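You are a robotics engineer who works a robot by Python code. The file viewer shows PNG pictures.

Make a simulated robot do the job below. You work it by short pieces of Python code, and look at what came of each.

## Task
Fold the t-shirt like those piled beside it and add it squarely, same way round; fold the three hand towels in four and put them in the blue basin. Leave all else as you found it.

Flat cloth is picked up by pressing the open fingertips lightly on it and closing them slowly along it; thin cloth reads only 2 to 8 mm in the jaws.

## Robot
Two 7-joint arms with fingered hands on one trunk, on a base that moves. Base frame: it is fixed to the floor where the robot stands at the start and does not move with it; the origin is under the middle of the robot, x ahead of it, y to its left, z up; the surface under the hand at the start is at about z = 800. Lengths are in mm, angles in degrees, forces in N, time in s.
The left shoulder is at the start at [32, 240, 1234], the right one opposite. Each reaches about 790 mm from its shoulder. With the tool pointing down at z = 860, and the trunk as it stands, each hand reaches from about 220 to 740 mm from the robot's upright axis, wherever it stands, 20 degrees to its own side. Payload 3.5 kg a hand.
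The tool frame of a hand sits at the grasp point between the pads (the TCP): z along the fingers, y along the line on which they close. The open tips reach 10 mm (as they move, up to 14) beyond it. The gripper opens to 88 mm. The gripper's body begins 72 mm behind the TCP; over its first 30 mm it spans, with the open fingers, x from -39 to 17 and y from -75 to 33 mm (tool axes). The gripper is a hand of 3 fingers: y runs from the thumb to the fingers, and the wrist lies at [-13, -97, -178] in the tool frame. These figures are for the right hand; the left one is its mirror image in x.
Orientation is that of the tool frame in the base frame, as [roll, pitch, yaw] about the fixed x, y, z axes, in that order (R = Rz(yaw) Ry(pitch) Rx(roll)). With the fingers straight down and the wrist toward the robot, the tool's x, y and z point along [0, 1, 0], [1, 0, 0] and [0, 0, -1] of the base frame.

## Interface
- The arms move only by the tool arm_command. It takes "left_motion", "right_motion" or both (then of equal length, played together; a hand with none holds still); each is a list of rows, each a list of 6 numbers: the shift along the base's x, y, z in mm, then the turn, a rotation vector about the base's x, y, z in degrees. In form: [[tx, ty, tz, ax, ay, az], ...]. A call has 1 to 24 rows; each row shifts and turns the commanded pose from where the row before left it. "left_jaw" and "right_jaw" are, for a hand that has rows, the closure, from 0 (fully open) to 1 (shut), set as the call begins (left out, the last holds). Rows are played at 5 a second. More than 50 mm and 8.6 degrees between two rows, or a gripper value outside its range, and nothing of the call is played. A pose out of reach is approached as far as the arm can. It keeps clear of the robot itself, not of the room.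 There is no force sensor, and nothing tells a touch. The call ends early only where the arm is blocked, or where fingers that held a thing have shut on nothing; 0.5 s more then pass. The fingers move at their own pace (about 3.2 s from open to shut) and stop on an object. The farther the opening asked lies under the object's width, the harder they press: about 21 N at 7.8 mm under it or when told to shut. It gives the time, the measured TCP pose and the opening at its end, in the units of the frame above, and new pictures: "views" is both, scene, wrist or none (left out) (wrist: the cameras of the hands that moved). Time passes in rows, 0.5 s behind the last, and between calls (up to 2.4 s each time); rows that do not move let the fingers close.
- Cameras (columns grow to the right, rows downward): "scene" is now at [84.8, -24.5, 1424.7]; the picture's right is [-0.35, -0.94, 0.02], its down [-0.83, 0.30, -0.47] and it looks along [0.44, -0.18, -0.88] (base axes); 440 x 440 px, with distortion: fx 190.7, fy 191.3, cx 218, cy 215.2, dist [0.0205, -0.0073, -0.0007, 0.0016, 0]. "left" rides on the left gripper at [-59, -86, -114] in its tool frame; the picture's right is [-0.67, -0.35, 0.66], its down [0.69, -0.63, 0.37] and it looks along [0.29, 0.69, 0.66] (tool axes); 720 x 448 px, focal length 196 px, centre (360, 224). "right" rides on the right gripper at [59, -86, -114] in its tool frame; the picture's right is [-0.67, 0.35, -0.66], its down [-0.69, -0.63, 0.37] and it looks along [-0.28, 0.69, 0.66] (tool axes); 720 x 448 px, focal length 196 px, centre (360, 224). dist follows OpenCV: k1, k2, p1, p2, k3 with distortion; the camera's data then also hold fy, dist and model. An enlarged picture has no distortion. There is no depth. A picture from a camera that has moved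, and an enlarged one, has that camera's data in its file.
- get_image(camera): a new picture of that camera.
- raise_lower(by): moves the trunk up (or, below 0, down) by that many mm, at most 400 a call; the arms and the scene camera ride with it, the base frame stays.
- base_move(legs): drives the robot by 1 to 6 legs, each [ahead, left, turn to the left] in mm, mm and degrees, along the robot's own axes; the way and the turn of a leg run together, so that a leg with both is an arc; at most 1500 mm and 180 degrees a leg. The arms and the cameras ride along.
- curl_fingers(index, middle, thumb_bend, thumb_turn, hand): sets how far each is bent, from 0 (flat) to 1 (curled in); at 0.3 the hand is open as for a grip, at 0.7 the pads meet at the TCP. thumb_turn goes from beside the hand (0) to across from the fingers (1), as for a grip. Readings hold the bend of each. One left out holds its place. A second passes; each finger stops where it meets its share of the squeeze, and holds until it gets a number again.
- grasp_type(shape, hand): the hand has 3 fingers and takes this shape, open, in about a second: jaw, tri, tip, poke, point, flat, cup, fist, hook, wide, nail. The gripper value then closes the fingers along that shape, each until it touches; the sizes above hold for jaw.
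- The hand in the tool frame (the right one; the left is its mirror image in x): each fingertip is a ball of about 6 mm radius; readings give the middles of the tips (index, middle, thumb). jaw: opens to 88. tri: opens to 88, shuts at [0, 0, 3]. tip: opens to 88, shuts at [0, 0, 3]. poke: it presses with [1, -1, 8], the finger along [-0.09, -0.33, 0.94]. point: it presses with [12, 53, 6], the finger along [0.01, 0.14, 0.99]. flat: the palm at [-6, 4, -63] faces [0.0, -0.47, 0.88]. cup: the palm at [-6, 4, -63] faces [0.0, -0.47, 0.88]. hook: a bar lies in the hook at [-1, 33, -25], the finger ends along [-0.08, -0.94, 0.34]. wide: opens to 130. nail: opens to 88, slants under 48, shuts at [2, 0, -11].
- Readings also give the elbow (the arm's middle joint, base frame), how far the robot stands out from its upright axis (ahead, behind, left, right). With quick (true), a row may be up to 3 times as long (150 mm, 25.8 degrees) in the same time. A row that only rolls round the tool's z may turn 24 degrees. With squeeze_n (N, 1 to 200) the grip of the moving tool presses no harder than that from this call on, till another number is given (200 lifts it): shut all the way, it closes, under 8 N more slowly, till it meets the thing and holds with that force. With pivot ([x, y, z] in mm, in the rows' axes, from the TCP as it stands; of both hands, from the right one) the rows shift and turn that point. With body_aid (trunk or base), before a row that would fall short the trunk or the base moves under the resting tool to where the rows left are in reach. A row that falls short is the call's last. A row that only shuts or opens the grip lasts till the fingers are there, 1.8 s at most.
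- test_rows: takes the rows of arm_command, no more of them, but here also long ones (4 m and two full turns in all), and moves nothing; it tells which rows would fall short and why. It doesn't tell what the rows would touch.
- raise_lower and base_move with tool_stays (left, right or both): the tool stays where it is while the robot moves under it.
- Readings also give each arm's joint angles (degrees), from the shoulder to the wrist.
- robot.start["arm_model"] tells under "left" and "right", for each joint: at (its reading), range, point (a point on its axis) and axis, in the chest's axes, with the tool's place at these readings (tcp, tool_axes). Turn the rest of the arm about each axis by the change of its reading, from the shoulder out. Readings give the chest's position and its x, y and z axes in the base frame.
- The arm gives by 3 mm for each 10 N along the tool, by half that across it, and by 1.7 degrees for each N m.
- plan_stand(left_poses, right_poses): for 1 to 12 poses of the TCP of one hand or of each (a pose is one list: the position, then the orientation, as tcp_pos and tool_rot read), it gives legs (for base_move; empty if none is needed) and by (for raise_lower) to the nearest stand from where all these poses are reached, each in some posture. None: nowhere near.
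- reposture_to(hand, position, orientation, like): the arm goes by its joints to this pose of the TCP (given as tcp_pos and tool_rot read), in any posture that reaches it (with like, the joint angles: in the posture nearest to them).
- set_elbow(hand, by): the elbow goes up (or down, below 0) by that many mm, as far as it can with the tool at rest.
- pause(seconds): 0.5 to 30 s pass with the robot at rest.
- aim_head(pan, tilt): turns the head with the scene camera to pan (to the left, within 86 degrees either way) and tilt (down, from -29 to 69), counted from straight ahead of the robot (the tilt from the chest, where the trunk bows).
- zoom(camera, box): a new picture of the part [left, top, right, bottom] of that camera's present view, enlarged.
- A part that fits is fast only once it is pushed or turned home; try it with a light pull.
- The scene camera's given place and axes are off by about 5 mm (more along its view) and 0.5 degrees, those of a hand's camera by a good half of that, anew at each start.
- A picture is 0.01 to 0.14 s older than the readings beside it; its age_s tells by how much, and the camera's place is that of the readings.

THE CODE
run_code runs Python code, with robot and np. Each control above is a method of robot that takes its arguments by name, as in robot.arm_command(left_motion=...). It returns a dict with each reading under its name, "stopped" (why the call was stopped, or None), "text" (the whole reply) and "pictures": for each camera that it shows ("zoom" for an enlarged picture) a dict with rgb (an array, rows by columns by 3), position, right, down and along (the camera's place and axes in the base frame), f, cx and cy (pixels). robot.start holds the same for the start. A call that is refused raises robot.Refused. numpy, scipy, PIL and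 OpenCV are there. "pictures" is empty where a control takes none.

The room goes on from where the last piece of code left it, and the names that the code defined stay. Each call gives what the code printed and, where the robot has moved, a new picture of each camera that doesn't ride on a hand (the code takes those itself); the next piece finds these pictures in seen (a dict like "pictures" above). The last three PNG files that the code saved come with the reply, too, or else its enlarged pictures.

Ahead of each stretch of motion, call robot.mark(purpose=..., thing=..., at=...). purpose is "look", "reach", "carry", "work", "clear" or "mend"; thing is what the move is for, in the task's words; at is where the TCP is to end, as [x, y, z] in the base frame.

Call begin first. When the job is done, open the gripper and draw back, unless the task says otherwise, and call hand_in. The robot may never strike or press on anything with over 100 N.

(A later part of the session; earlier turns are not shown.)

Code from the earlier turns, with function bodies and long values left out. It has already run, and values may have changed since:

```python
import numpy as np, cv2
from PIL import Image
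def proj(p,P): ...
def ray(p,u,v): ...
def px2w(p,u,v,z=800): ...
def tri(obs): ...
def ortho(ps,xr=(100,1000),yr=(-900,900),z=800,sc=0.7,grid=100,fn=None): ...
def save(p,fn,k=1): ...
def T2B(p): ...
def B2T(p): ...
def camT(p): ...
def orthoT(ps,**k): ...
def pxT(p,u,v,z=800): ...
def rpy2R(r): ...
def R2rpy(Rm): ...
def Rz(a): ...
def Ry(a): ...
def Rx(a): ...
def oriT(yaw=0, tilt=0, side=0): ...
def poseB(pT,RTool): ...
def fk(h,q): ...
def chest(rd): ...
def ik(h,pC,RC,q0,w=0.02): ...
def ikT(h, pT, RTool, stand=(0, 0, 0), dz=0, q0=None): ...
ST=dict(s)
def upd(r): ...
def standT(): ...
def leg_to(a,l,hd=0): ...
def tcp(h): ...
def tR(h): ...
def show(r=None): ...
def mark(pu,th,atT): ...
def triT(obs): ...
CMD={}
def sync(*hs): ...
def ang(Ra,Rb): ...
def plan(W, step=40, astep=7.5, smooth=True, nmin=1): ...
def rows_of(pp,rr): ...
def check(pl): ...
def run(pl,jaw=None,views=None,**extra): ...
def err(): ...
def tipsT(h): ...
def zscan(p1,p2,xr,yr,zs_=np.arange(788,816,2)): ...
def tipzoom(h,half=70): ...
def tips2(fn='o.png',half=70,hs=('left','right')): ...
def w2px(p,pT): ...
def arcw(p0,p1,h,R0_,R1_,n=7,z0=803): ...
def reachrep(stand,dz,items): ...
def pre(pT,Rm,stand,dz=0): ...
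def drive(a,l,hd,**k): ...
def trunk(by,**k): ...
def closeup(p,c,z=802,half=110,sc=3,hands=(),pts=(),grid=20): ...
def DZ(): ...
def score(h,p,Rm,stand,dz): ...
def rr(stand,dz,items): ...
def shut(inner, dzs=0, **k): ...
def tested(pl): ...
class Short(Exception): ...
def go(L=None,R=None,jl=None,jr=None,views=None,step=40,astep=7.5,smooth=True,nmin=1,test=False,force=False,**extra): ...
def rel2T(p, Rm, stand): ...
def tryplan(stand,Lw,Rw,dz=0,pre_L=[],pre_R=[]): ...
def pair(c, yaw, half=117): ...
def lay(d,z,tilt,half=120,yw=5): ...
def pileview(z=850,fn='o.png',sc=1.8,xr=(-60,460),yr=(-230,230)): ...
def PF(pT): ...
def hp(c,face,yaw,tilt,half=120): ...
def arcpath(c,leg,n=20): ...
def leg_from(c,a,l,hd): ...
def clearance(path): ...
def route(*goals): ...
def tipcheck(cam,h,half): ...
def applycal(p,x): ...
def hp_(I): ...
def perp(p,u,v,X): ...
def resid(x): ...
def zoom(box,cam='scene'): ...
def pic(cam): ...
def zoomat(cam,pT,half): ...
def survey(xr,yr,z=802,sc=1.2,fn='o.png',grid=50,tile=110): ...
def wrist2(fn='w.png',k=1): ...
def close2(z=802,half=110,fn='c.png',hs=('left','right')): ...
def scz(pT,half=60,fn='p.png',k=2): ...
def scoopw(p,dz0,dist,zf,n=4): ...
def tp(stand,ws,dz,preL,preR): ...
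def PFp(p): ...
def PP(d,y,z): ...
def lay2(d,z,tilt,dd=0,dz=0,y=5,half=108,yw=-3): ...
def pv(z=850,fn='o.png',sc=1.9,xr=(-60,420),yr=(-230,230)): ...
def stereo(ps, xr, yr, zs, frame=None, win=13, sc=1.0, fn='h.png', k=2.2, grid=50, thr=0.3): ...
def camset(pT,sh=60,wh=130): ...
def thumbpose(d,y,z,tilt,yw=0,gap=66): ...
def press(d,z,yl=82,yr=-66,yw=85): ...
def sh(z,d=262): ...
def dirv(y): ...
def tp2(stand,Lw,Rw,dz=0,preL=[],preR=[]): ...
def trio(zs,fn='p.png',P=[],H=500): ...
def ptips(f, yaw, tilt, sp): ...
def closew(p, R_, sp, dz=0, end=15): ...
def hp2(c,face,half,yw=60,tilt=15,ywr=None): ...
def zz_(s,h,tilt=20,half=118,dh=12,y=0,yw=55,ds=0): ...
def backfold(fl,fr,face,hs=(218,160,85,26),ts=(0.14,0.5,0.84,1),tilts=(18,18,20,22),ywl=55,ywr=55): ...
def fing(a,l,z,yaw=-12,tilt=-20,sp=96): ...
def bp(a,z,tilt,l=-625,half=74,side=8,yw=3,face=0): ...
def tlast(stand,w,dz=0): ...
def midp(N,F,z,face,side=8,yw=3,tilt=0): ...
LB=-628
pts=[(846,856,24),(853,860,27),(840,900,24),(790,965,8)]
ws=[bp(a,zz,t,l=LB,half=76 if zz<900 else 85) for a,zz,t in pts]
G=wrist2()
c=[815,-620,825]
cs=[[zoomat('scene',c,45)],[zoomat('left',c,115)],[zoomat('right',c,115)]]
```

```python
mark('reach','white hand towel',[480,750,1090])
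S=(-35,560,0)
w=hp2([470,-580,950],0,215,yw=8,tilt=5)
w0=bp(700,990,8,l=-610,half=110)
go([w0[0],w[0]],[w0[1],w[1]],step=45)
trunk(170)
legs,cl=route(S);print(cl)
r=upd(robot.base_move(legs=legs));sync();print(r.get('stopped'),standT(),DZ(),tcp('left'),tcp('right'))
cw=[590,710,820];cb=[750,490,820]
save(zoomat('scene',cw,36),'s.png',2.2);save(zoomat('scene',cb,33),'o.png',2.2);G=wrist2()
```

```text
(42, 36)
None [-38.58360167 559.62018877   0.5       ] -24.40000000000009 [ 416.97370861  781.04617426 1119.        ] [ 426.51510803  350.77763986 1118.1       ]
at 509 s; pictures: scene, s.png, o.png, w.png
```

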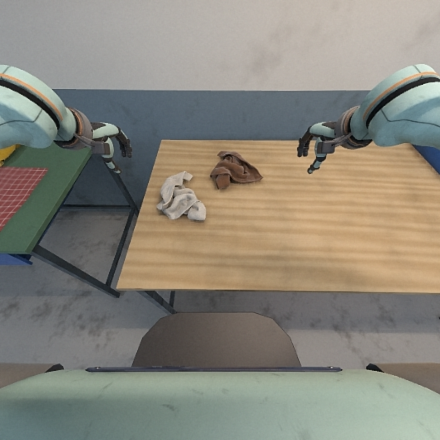

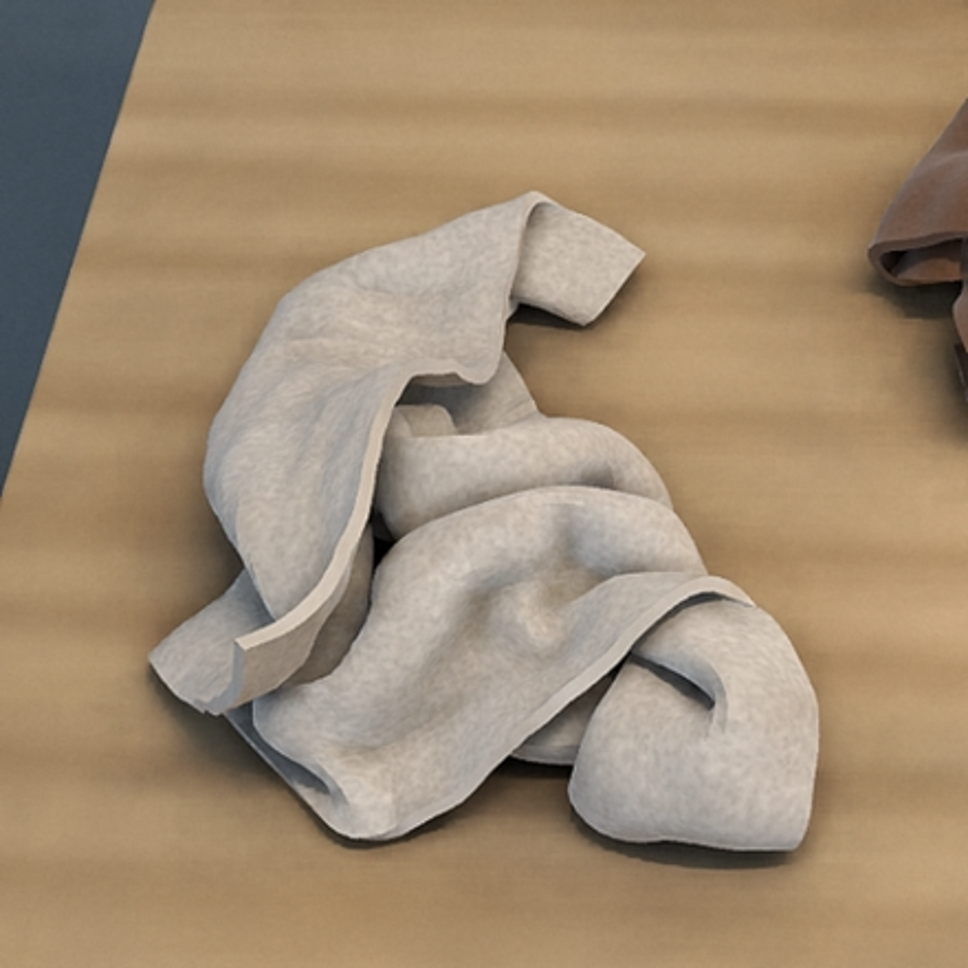

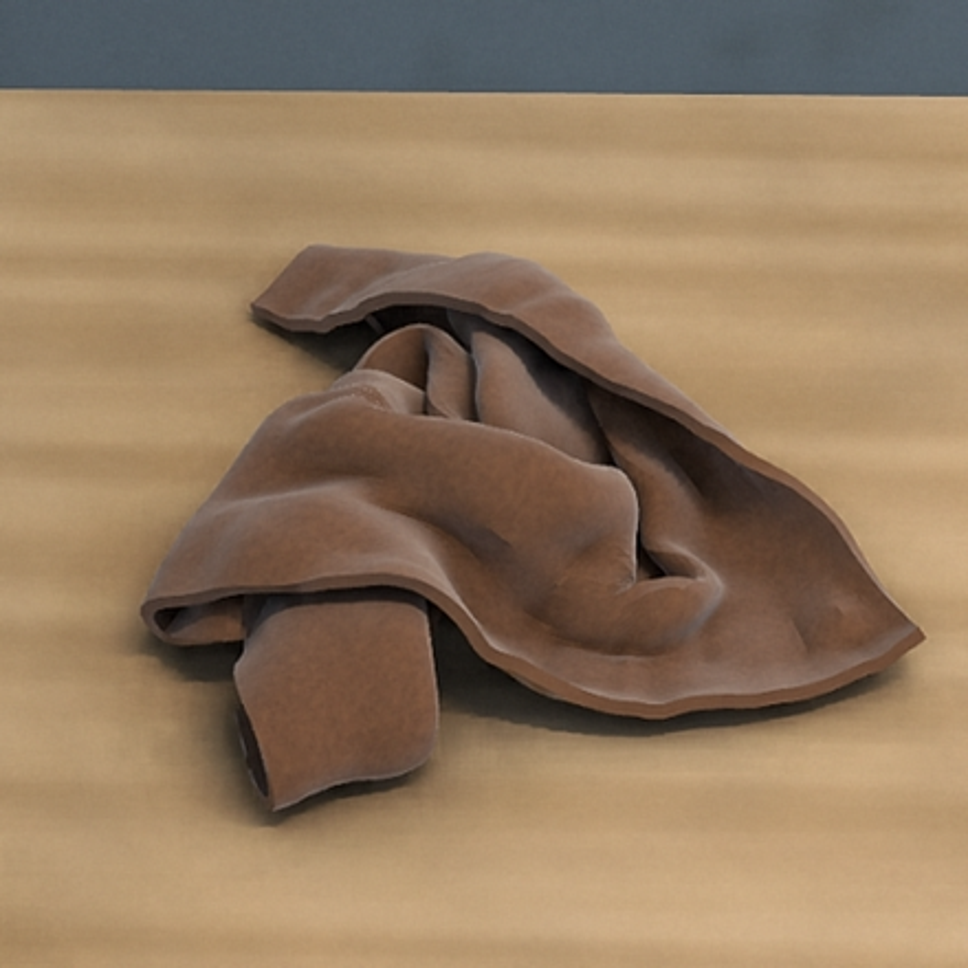

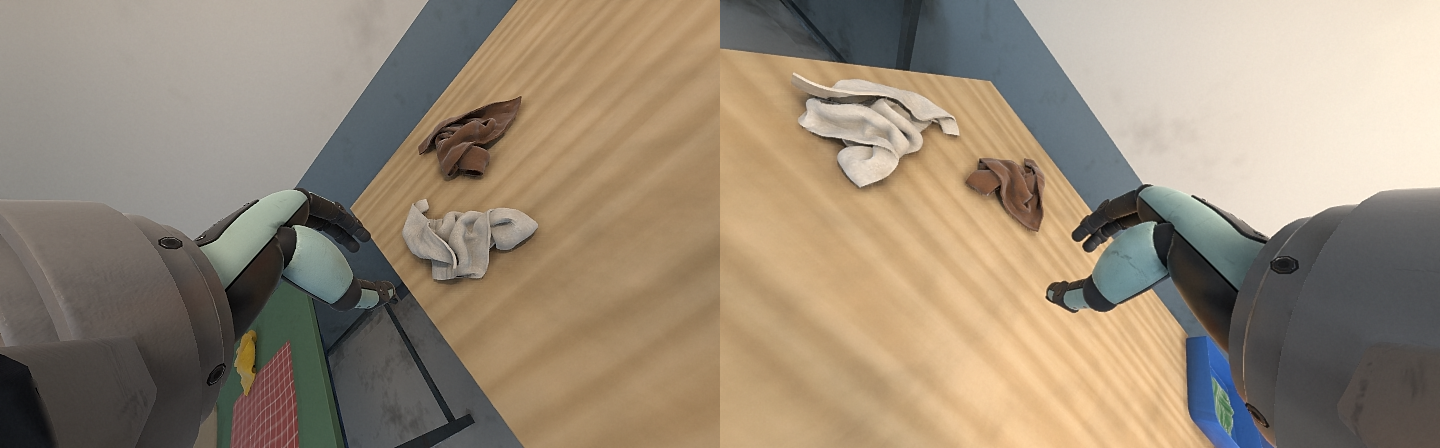

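```python
zs=zoomat('scene',cw,36);zl=zoomat('left',cw,52);zr=zoomat('right',cw,62)
save(zl,'p.png',1.8);save(zr,'w.png',1.8)
```

```text
at 509 s; pictures: p.png, w.png
```

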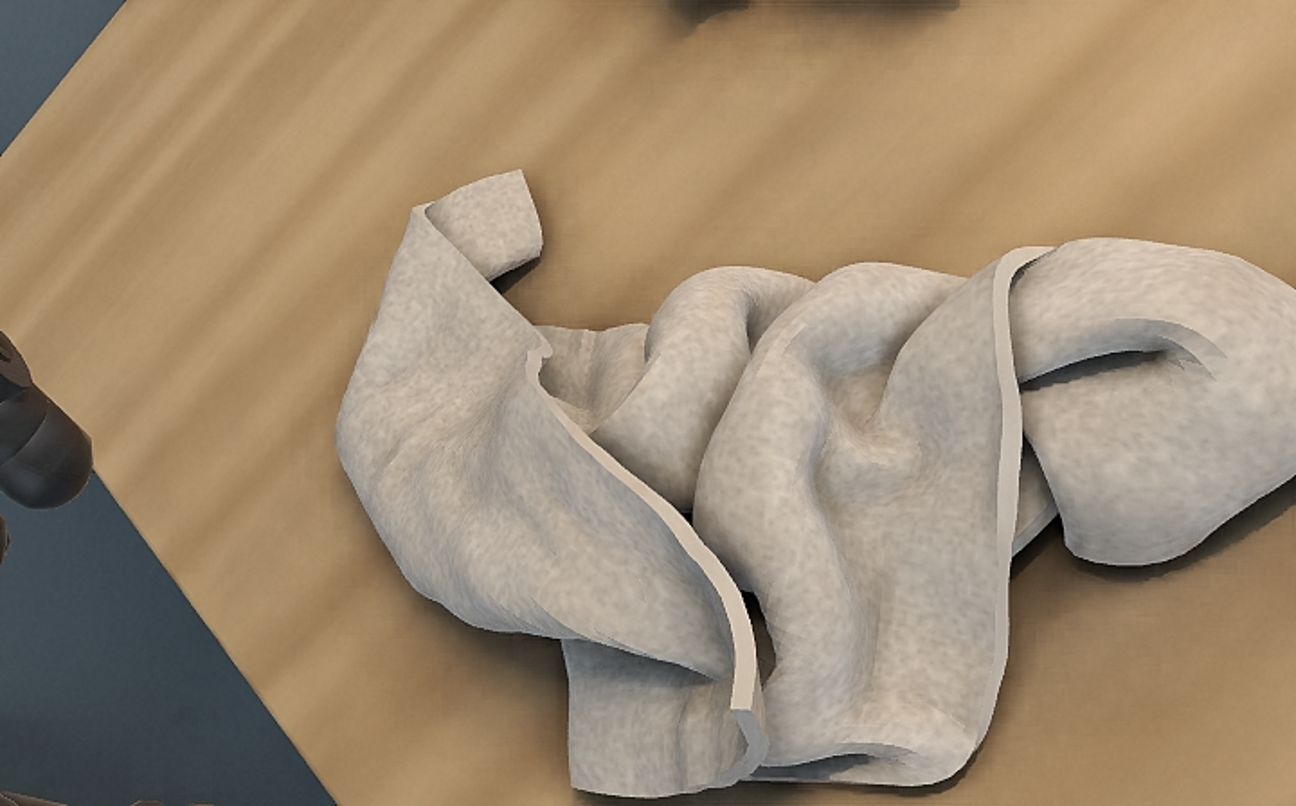

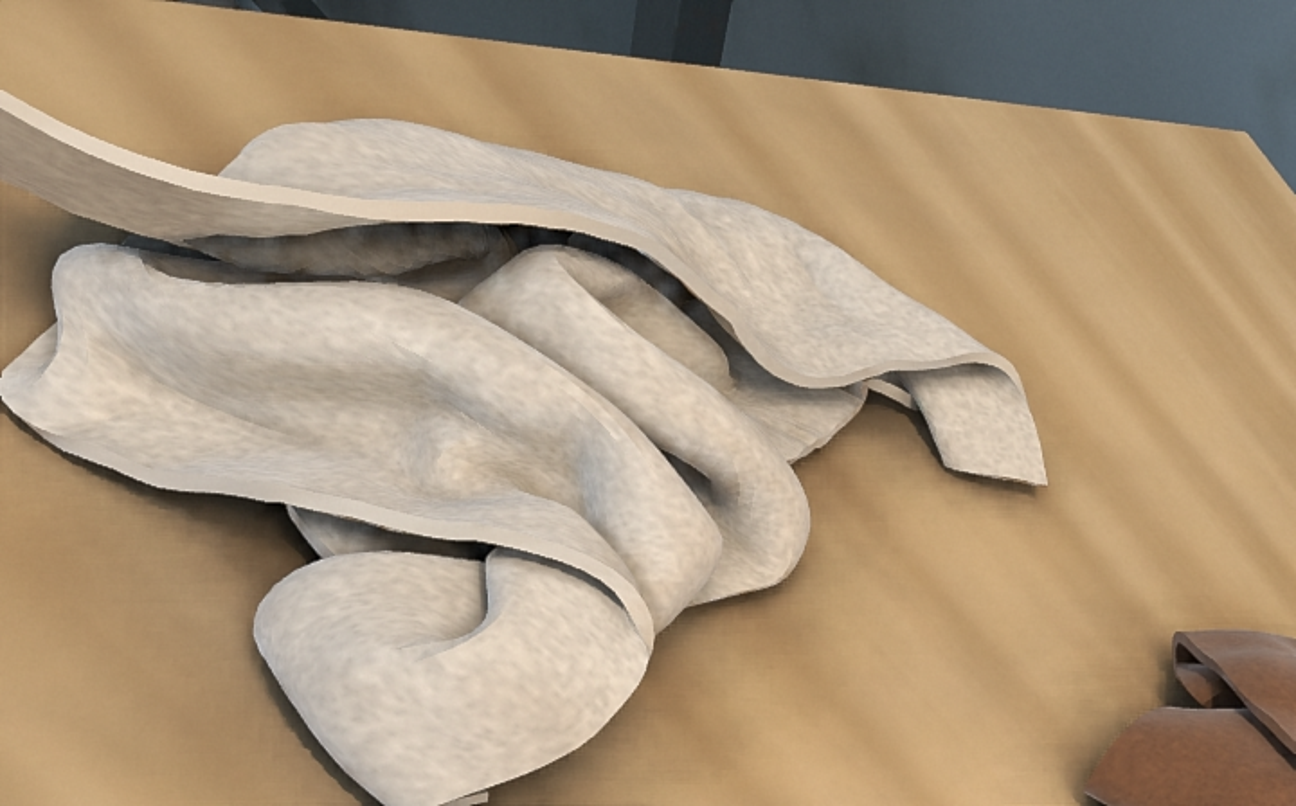

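```python
k=2.2;m=1.8
for nm,o in [('A',[(zs,240/k,643/k),(zl,740/m,710/m)]),('A2',[(zs,232/k,700/k),(zl,760/m,760/m)]),('B',[(zs,645/k,254/k),(zl,520/m,170/m),(zr,1046/m,484/m)]),('B2',[(zs,586/k,325/k),(zl,541/m,255/m),(zr,945/m,467/m)]),
  ('bend',[(zs,535/k,193/k),(zl,420/m,207/m),(zr,1003/m,357/m)]),('B3',[(zs,515/k,302/k),(zl,490/m,280/m),(zr,912/m,385/m)]),('dip',[(zs,482/k,382/k),(zl,545/m,352/m),(zr,810/m,385/m)]),('side',[(zs,150/k,658/k),(zl,572/m,787/m)])]:
    X,e=triT(o);print(nm,X,np.round(np.abs(e).max(),1))
orthoT([pic('left'),zl],xr=(440,740),yr=(600,850),z=850,sc=3,grid=20,fn='o.png')
trio([zoomat('right',[490,770,860],40),zoomat('left',[490,770,860],40)])
```

```text
A [480.3 755.2 878.9] 0.9
A2 [479.5 762.3 855.5] 0.5
B [702.9 672.8 809. ] 2.0
B2 [677.9 691.5 800. ] 2.3
bend [701.1 705.6 837.1] 2.9
B3 [672.3 710.8 818.4] 5.6
dip [641.7 718.4 812.2] 7.8
side [532.  807.9 806.1] 0.9
at 509 s; pictures: o.png, p.png
```

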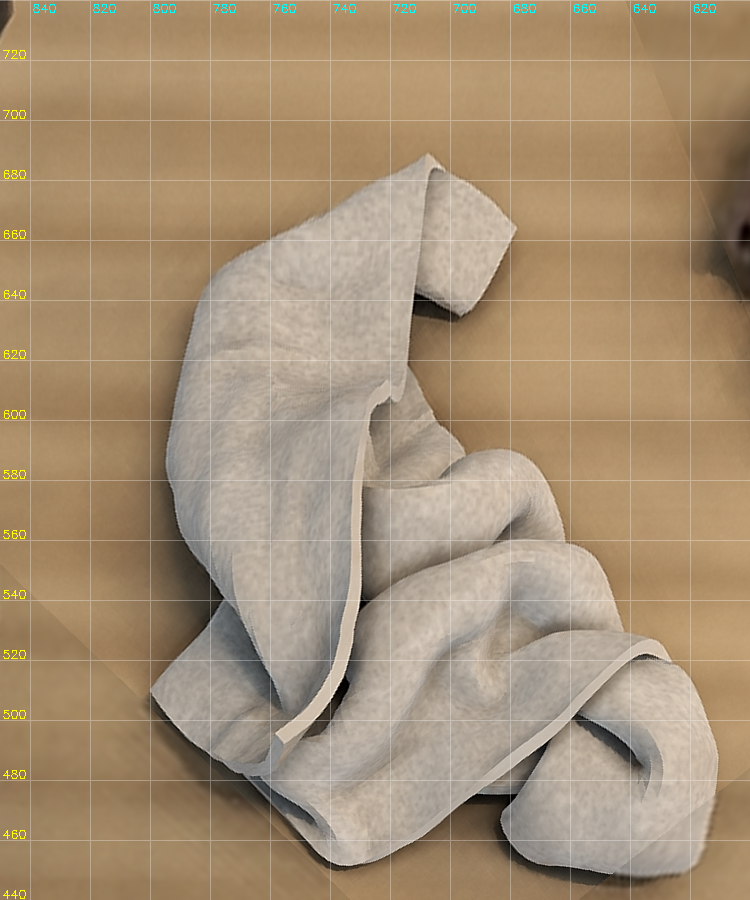

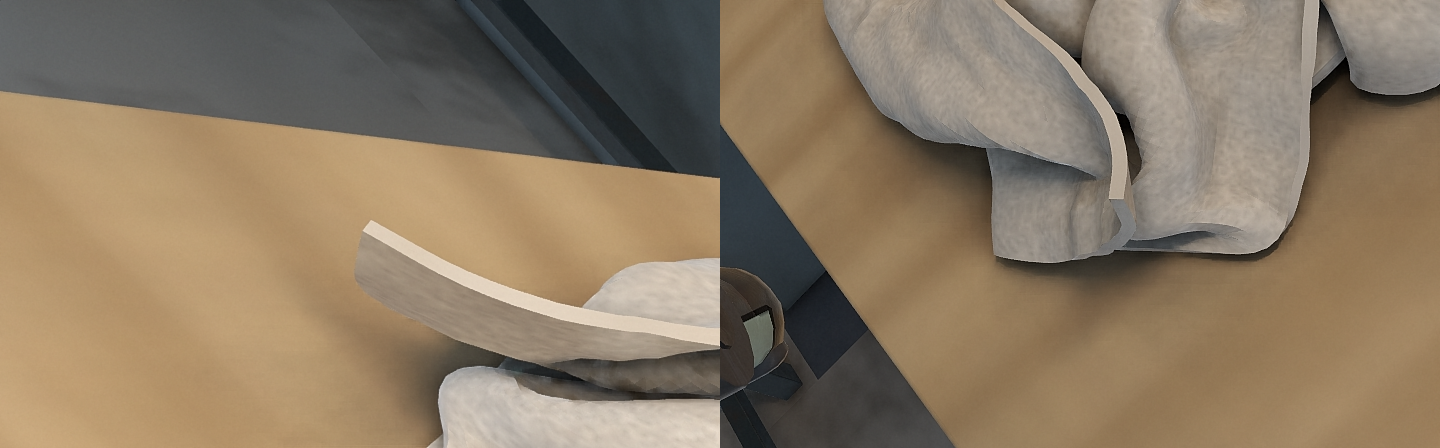

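```python
pA=np.array([497,745,861.]);pB=np.array([690,688,811.])
def trystand(s,yA,yB,dz,tA=0,tB=0,sA=0,sB=0):
    RA=oriT(yA,tA,sA);RB=oriT(yB,tB,sB)
    Lw=[(pA+[0,0,90],RA),(pA,RA)];Rw=[(pB+[0,0,110],RB),(pB,RB)]
    print(yA,yB,clearance([np.array(s,float)]),end=' ');return tp2(s,Lw,Rw,dz)
for s in [(-5,530,20),(-5,480,30),(-10,440,40),(-20,560,10)]:
    for yA,yB in [(50,20),(45,95)]:
        trystand(s,yA,yB,-130)
```

```text
50 20 (87, 26) (-5, 530, 20) -130 13 OK
45 95 (87, 26) (-5, 530, 20) -130 13 ['right hand would fall short: row 8, 9, 10, 13 (row 8: the arm is stretched; short by 13.0 mm and 5.0 degr']
50 20 (143, 24) (-5, 480, 30) -130 13 OK
45 95 (143, 24) (-5, 480, 30) -130 13 ['right hand would fall short: row 8, 9, 10, 13 (row 8: the arm is stretched; short by 6.0 mm and 2.0 degre']
50 20 (200, 27) (-10, 440, 40) -130 16 OK
45 95 (200, 27) (-10, 440, 40) -130 16 ['right hand would fall short: row 11, 12, 15, 16 (row 11: the arm is stretched; short by 7.0 mm and 2.0 de']
50 20 (54, 48) (-20, 560, 10) -130 16 ['right hand would fall short: row 10, 11, 12, 15, 16 (row 10: the arm is stretched; short by 9.0 mm and 0.']
45 95 (54, 48) (-20, 560, 10) -130 15 ['right hand would fall short: row 8, 9, 10, 11, 12, 15 (row 8: the arm is stretched; short by 15.0 mm and ']
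at 509 s; pictures: scene
```

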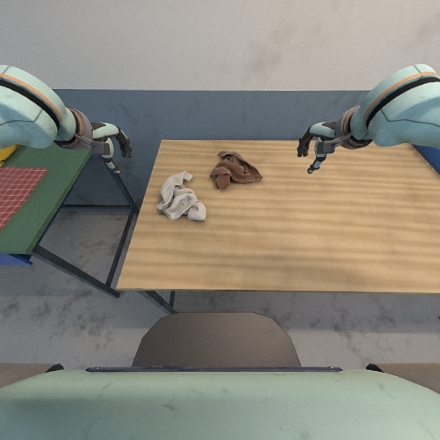

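```python
S=(-10,495,28);mark('reach','white hand towel',list(pA))
drive(*S);trunk(-130)
RA=oriT(52,0);RB=oriT(22,3)
go([(pA+[-20,-10,80],RA),(pA+[0,0,42],)],[(pB+[-40,-20,130],RB),(pB+[0,0,62],)],jl=0.62,jr=0.45,step=[45,20])
print(standT(),DZ(),tipsT('left').round(1),tipsT('right').round(1))
tips2('p.png',half=100)
Gl=pic('left');Gr=pic('right')
Image.fromarray(np.hstack([cv2.resize(closeup(Gl,tcp('left').round(),z=872,half=60,sc=5.5,hands=['left']),(660,660)),cv2.resize(closeup(Gr,tcp('right').round(),z=810,half=60,sc=5.5,hands=['right']),(660,660))])).save('c.png')
```

```text
[-13.083417  494.4298476  27.9      ] -162.0999999999999 [[515.5 759.7 897.8]
 [504.3 768.1 898.2]
 [482.9 726.6 898.8]] [[716.7 704.8 870. ]
 [721.9 692.3 870.7]
 [662.2 676.6 867.6]]
at 517 s; pictures: scene, p.png, c.png
```

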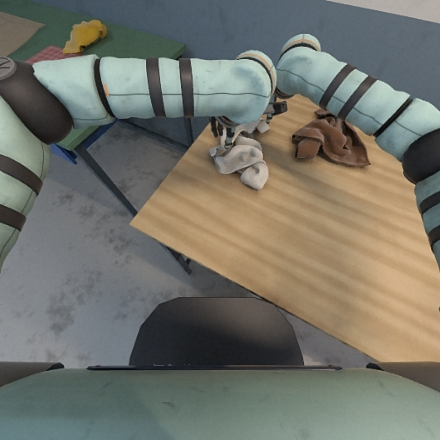

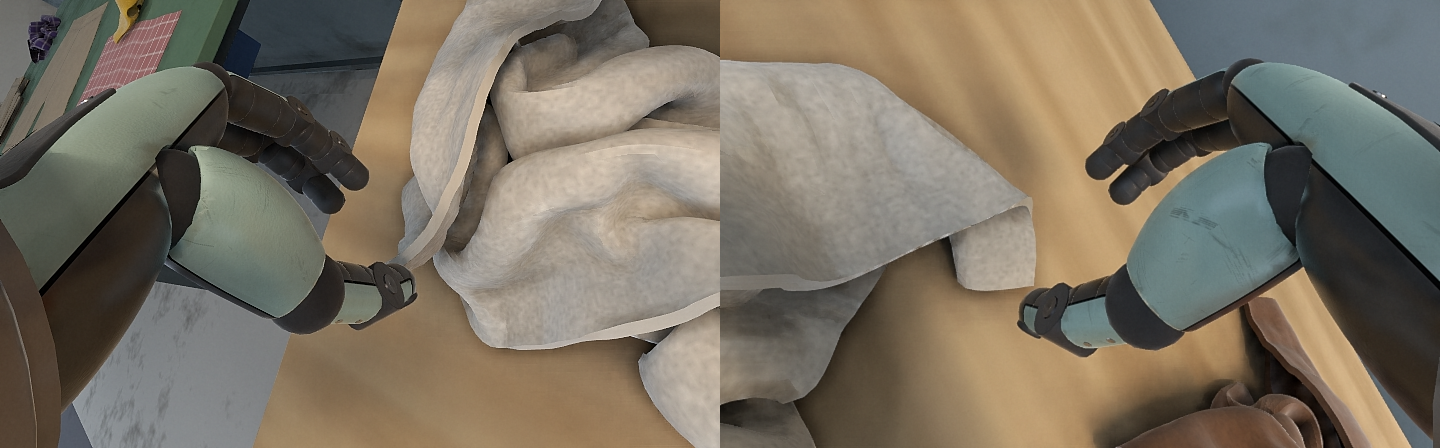

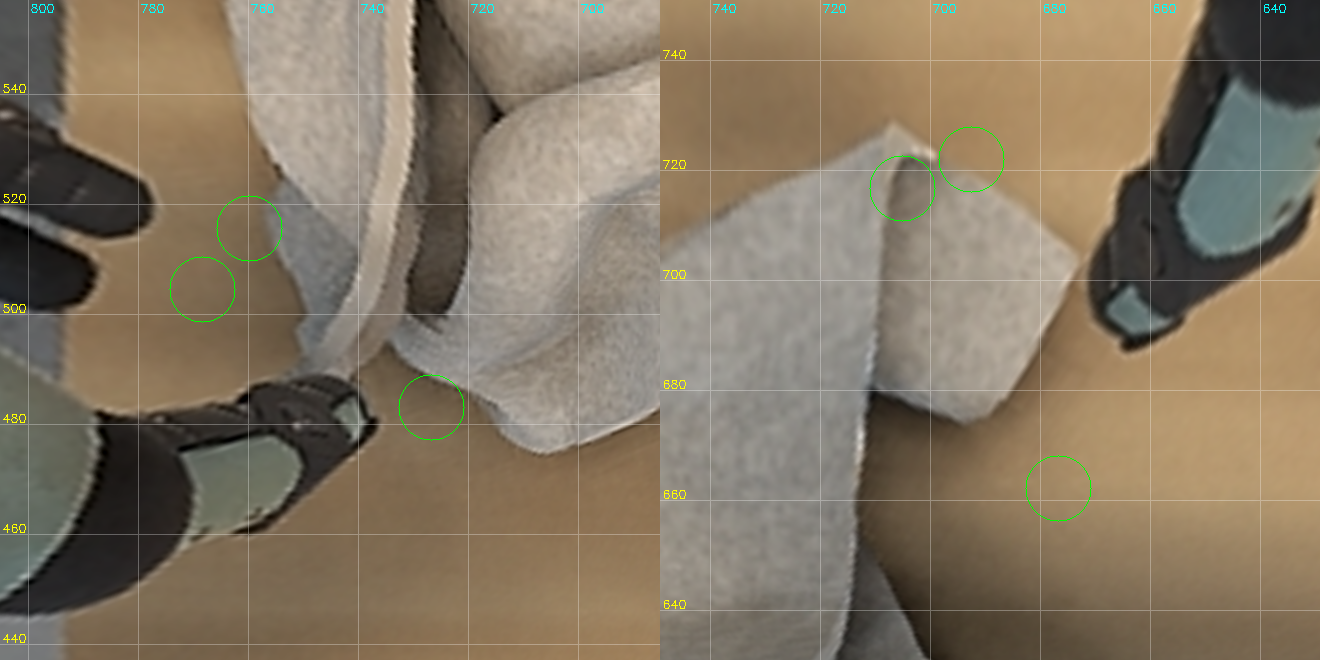

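```python
go([([498,744,872],),([498,744,859],)],[([692,690,835],),([692,690,811],)],step=[16,9])
print(tipsT('left').round(1),tipsT('right').round(1));tips2('s.png',half=90)
go([(CMD['left'][0],)],[(CMD['right'][0]+[0,0,0.5],)],jl=1,jr=1,nmin=9)
print(ST['left_finger_gap'],ST['right_finger_gap']);tips2('w.png',half=90)
mark('work','white hand towel',[430,640,1250])
go([([496,744,875],),([490,742,925],oriT(48,3))],[([690,690,828],),([680,668,895],oriT(30,5))],step=[9,20])
tips2('p.png',half=130)
```

```text
[[516.3 758.1 853.4]
 [505.2 766.5 853.8]
 [483.7 725.  854.4]] [[718.4 707.  810. ]
 [723.7 694.4 810.7]
 [663.3 678.7 808.3]]
0.0 0.0
at 527 s; pictures: scene, s.png, w.png, p.png
```

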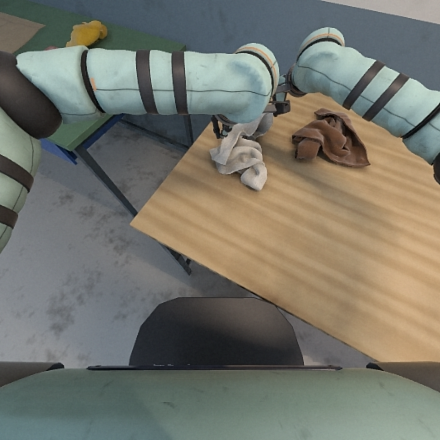

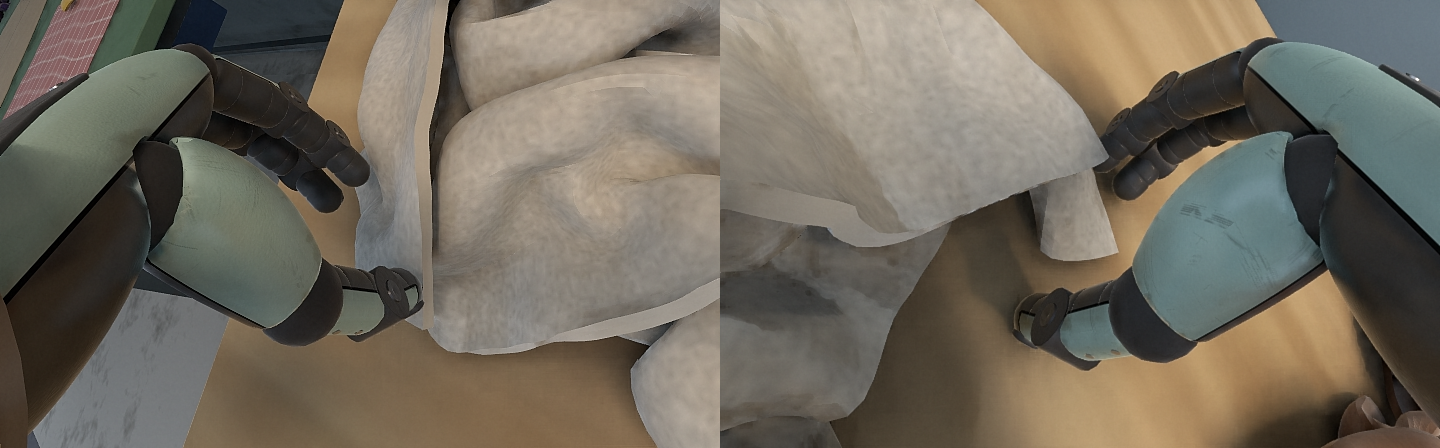

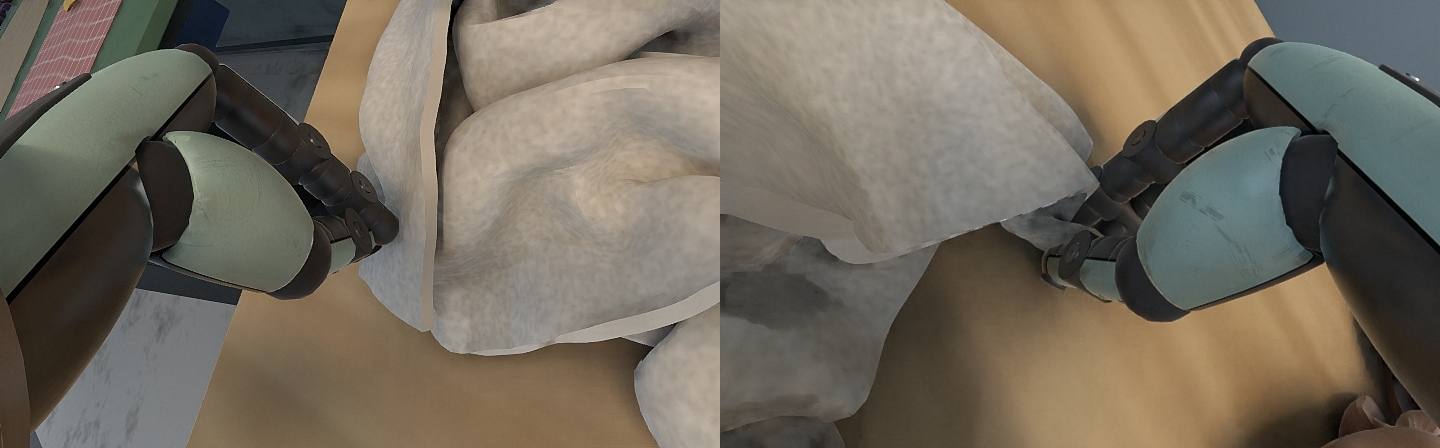

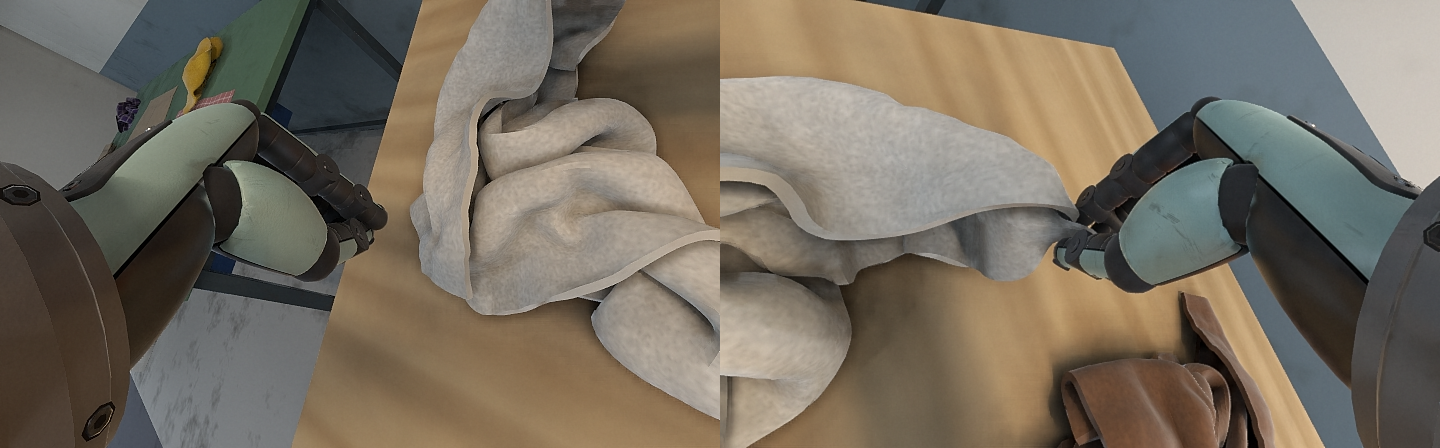

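```python
c=[500,755,845]
z1=zoomat('left',c,45);z2=zoomat('scene',c,20);z3=zoomat('right',c,45)
print([q is None for q in (z1,z2,z3)])
trio([z1,z2,z3],P=[[480,755,879],[500,765,845]])
```

```text
[False, False, True]
at 527 s; pictures: p.png
```

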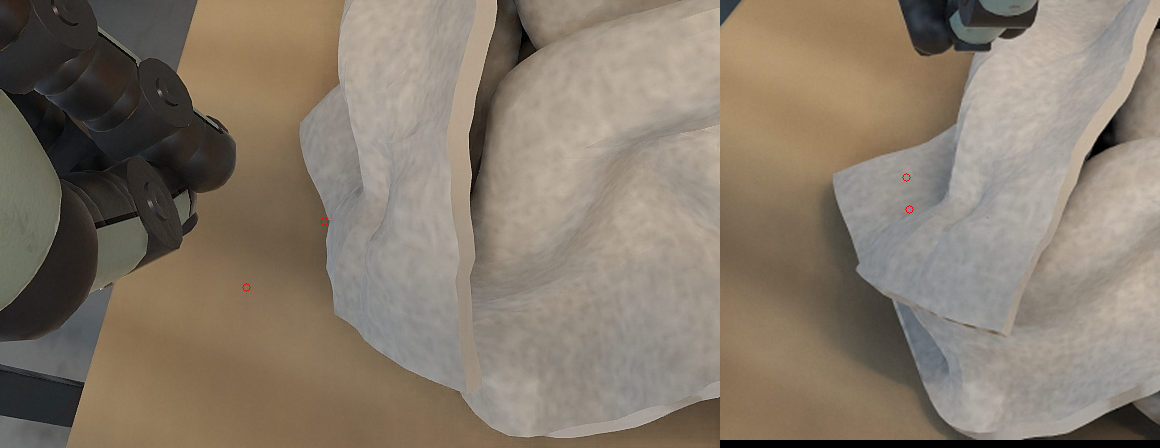

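```python
print(triT([(z1,475,390),(z2,287,334)]),triT([(z1,335,315),(z2,137,270)]),triT([(z1,301,123),(z2,113,176)]))
cs=[[zoomat('scene',c,26)],[zoomat('left',c,70)]]
Z,C=stereo(cs,(450,570),(690,820),list(range(800,885,1)),grid=10,win=11,k=5.5,thr=0.35)
orthoT(cs[1],xr=(450,570),yr=(690,820),z=848,sc=5.5,grid=10,fn='o.png')
```

```text
(array([474.7, 724. , 845.7]), [array([0.6, 0.3]), array([-0.3, -0.3])]) (array([482.2, 768.6, 834. ]), [array([-14.9,  -8. ]), array([ 8.9, 11.4])]) (array([531.6, 806.6, 808.2]), [array([-1.8, -1.1]), array([1. , 1.9])])
at 527 s; pictures: h.png, o.png
```

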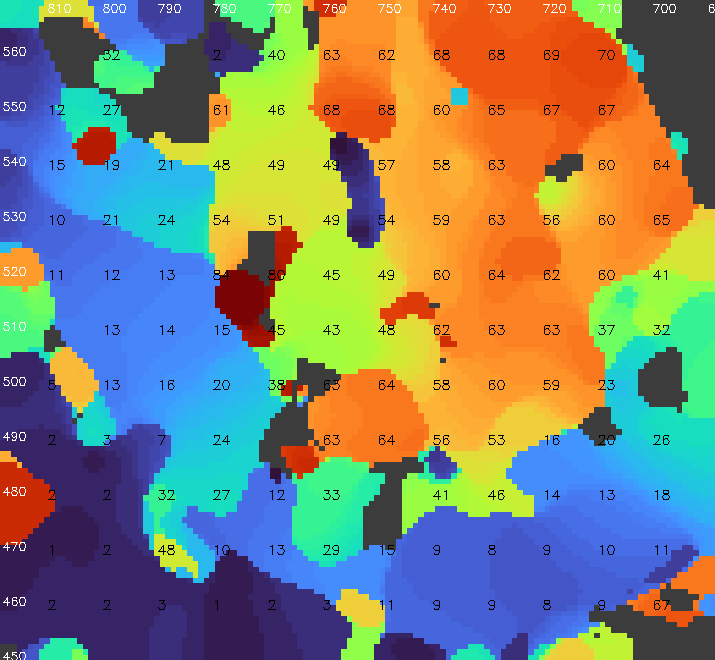

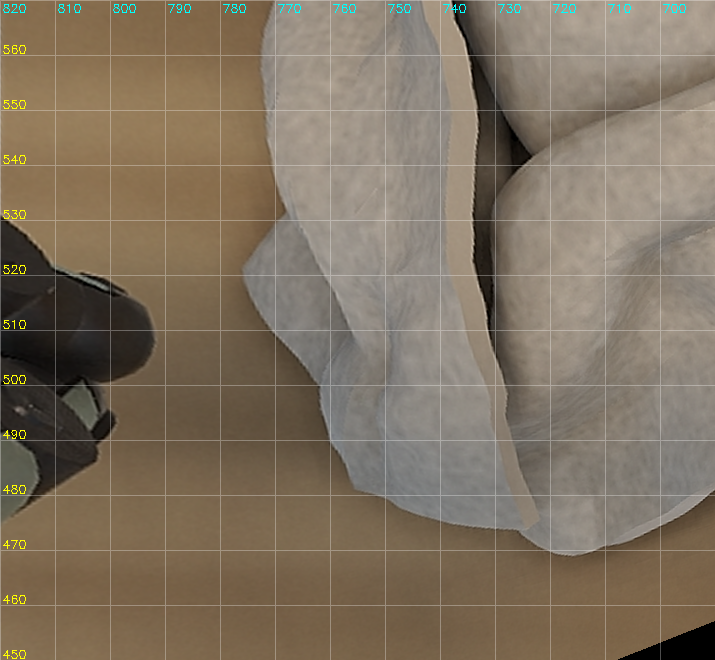

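```python
mark('mend','white hand towel',[492,742,853])
pa,Ra=ptips([501,748,857],32,26,55)
go([(pa+[-10,-6,35],Ra),(pa+[-3,-2,10],),(pa,)],None,jl=0.52,step=[9,10,8])
print(tipsT('left').round(1));tips2('s.png',half=90,hs=('left',))
```

```text
[[504.6 744.1 854.2]
 [496.9 756.3 854.8]
 [457.9 722.  830.8]]
at 530 s; pictures: scene, s.png
```

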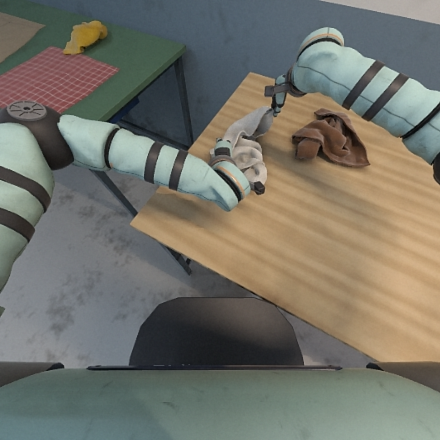

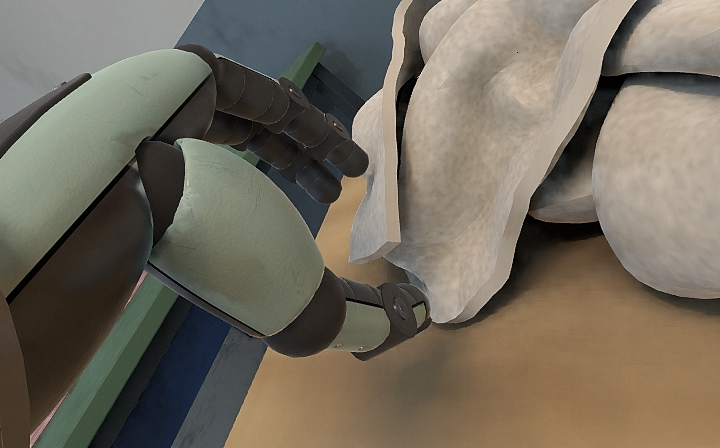

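```python
pb=pa+[1,-4,-3]
go([(pb,),(closew(pb,Ra,55,1),)],None,jl=1,step=[3,2.6],smooth=False)
print(tipsT('left').round(1),ST['left_finger_gap']);tips2('s.png',half=90,hs=('left',))
p=CMD['left'][0]
go([(p+[0,0,15],),(p+[-8,0,75],oriT(30,15))],None,step=[8,22])
tips2('p.png',half=130)
```

```text
[[501.8 736.7 852.6]
 [492.  749.2 850.4]
 [488.3 735.  845.6]] 0.0
at 534 s; pictures: scene, s.png, p.png
```

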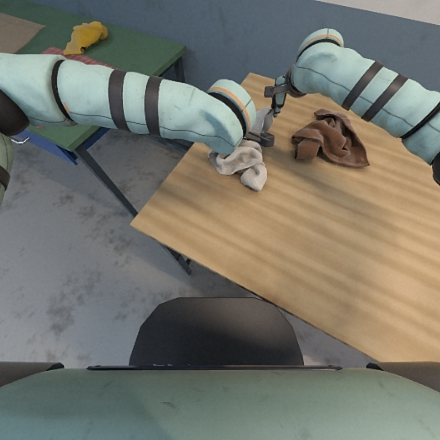

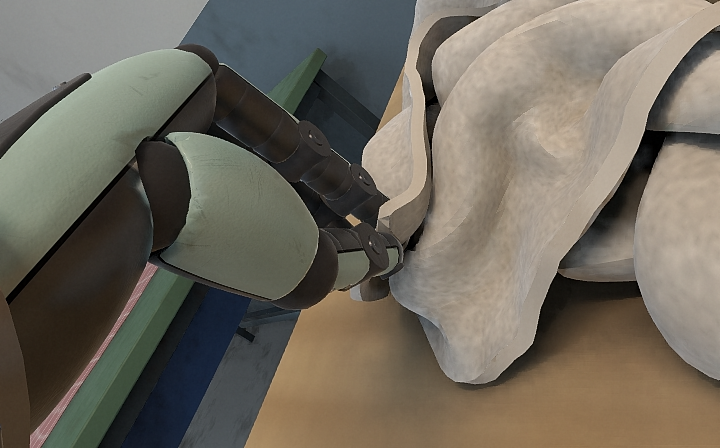

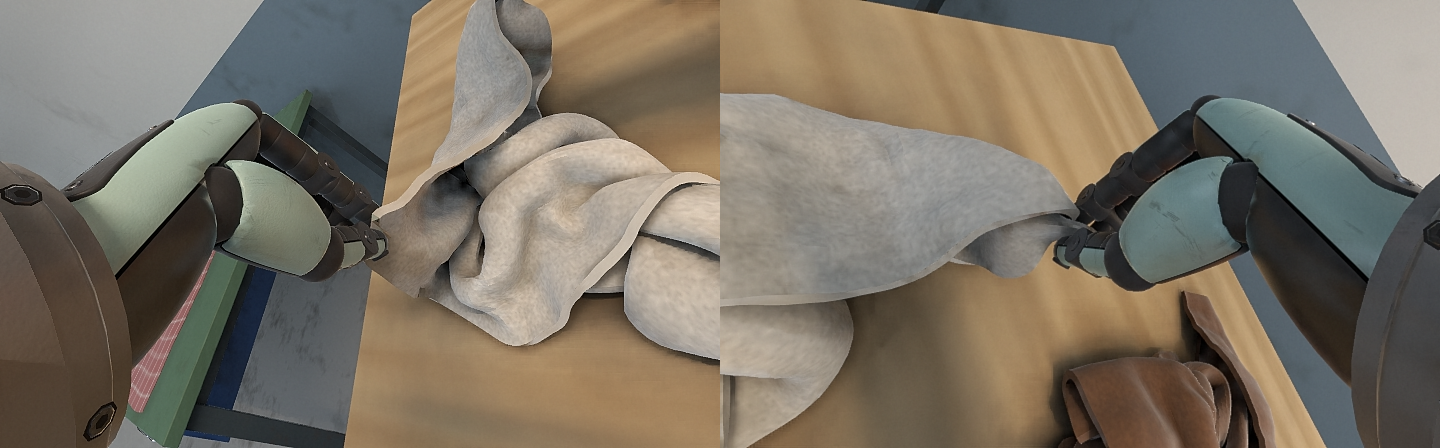

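```python
mark('work','white hand towel',[400,680,1290])
ws=[hp2([545,700,1010],56,108,yw=45,tilt=14,ywr=5),hp2([440,690,1130],30,118,yw=52,tilt=24,ywr=28)]
go([w[0] for w in ws],[w[1] for w in ws],step=32)
trunk(160)
print(tcp('left'),tcp('right'),DZ())
G=wrist2();z=zoomat('scene',[440,690,1050],120);save(z,'s.png',2)
```

```text
[ 383.25532117  792.20817895 1286.6       ] [ 500.29153131  589.19198374 1287.2       ] 4.5
at 540 s; pictures: scene, w.png, s.png
```

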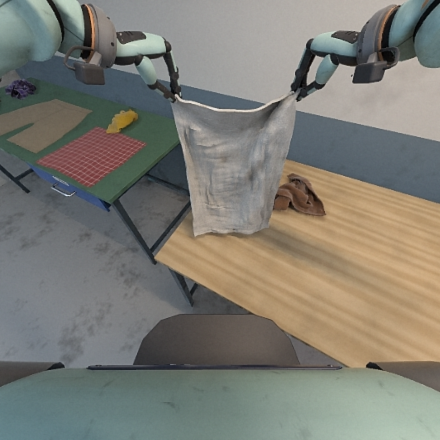

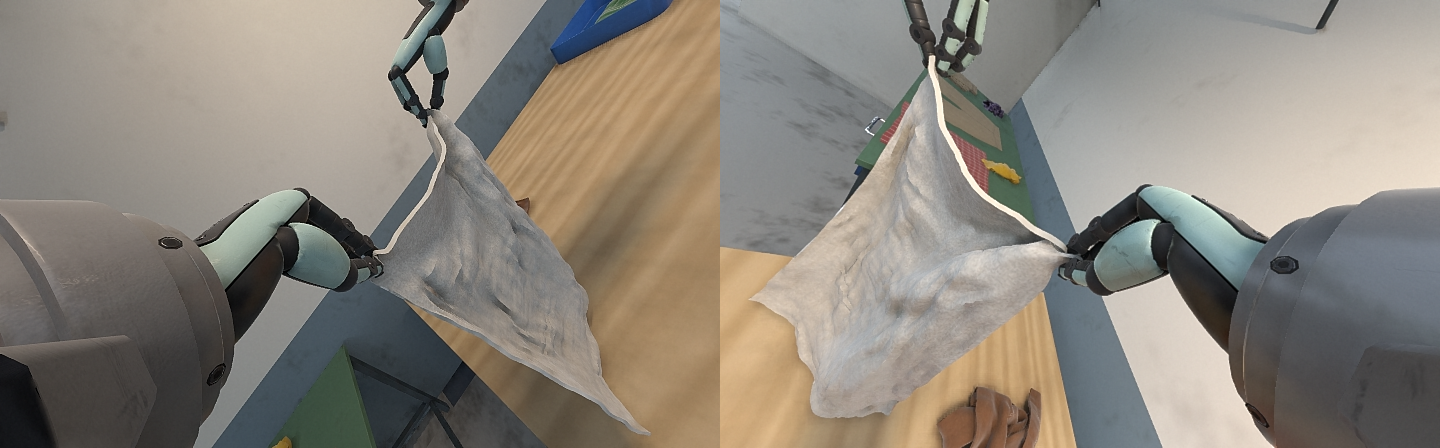

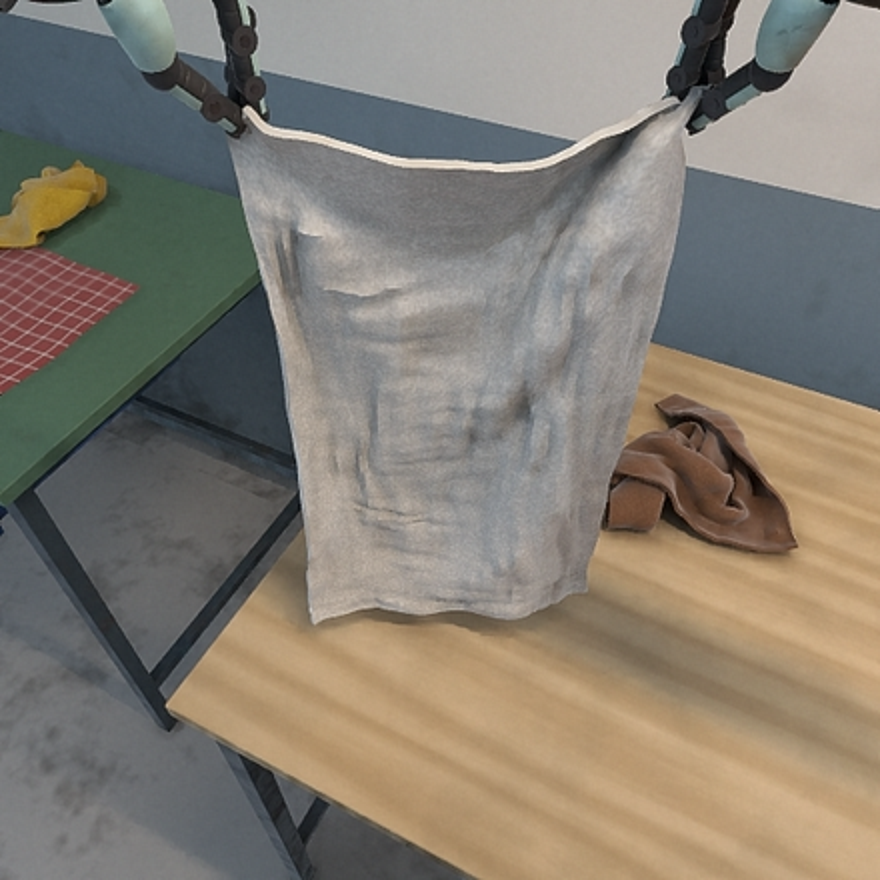

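```python
print(triT([(z,315/2,624/2),(G[1],30,299),(G[0],650,434)]))
print(triT([(z,588/2,591/2),(G[1],170,413)]))
print(triT([(z,500/2,167/2),(G[0],432,187),(G[1],262,187)]))
```

```text
(array([337.8, 760.9, 855.5]), [array([3. , 1.4]), array([-3.5, -2.4]), array([-5.4, -0.4])])
(array([540. , 569.4, 808.5]), [array([-7.9, -6.9]), array([-9.3, 18.9])])
(array([ 450.9,  677.8, 1250.2]), [array([-5.3,  5.7]), array([-2.9, -5. ]), array([1.9, 2.5])])
at 540 s; pictures: none, as the robot has not moved
```

```python
S=(-123,367,-10);mark('carry','white hand towel',[350,420,1320])
w=hp2([312,308,1318],-17,125,yw=52,tilt=30,ywr=32)
go([pre(w[0][0],w[0][1],S)],[pre(w[1][0],w[1][1],S)],step=25)
legs,cl=route(S);print(cl)
r=upd(robot.base_move(legs=legs));sync();print(r.get('stopped'),standT(),tcp('left'),tcp('right'))
G=wrist2();z=zoomat('scene',[320,310,1050],120);save(z,'s.png',2)
zr=zoomat('right',[320,360,880],120);zl=zoomat('left',[310,280,880],130);zs=zoomat('scene',[315,310,880],50)
trio([zs,zl,zr])
```

```text
(134, 35)
None [-118.9561681  368.6300043  -10.2      ] [ 347.07981926  424.22234626 1320.2       ] [ 272.82197909  185.94304969 1320.        ]
at 546 s; pictures: scene, w.png, s.png, p.png
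```

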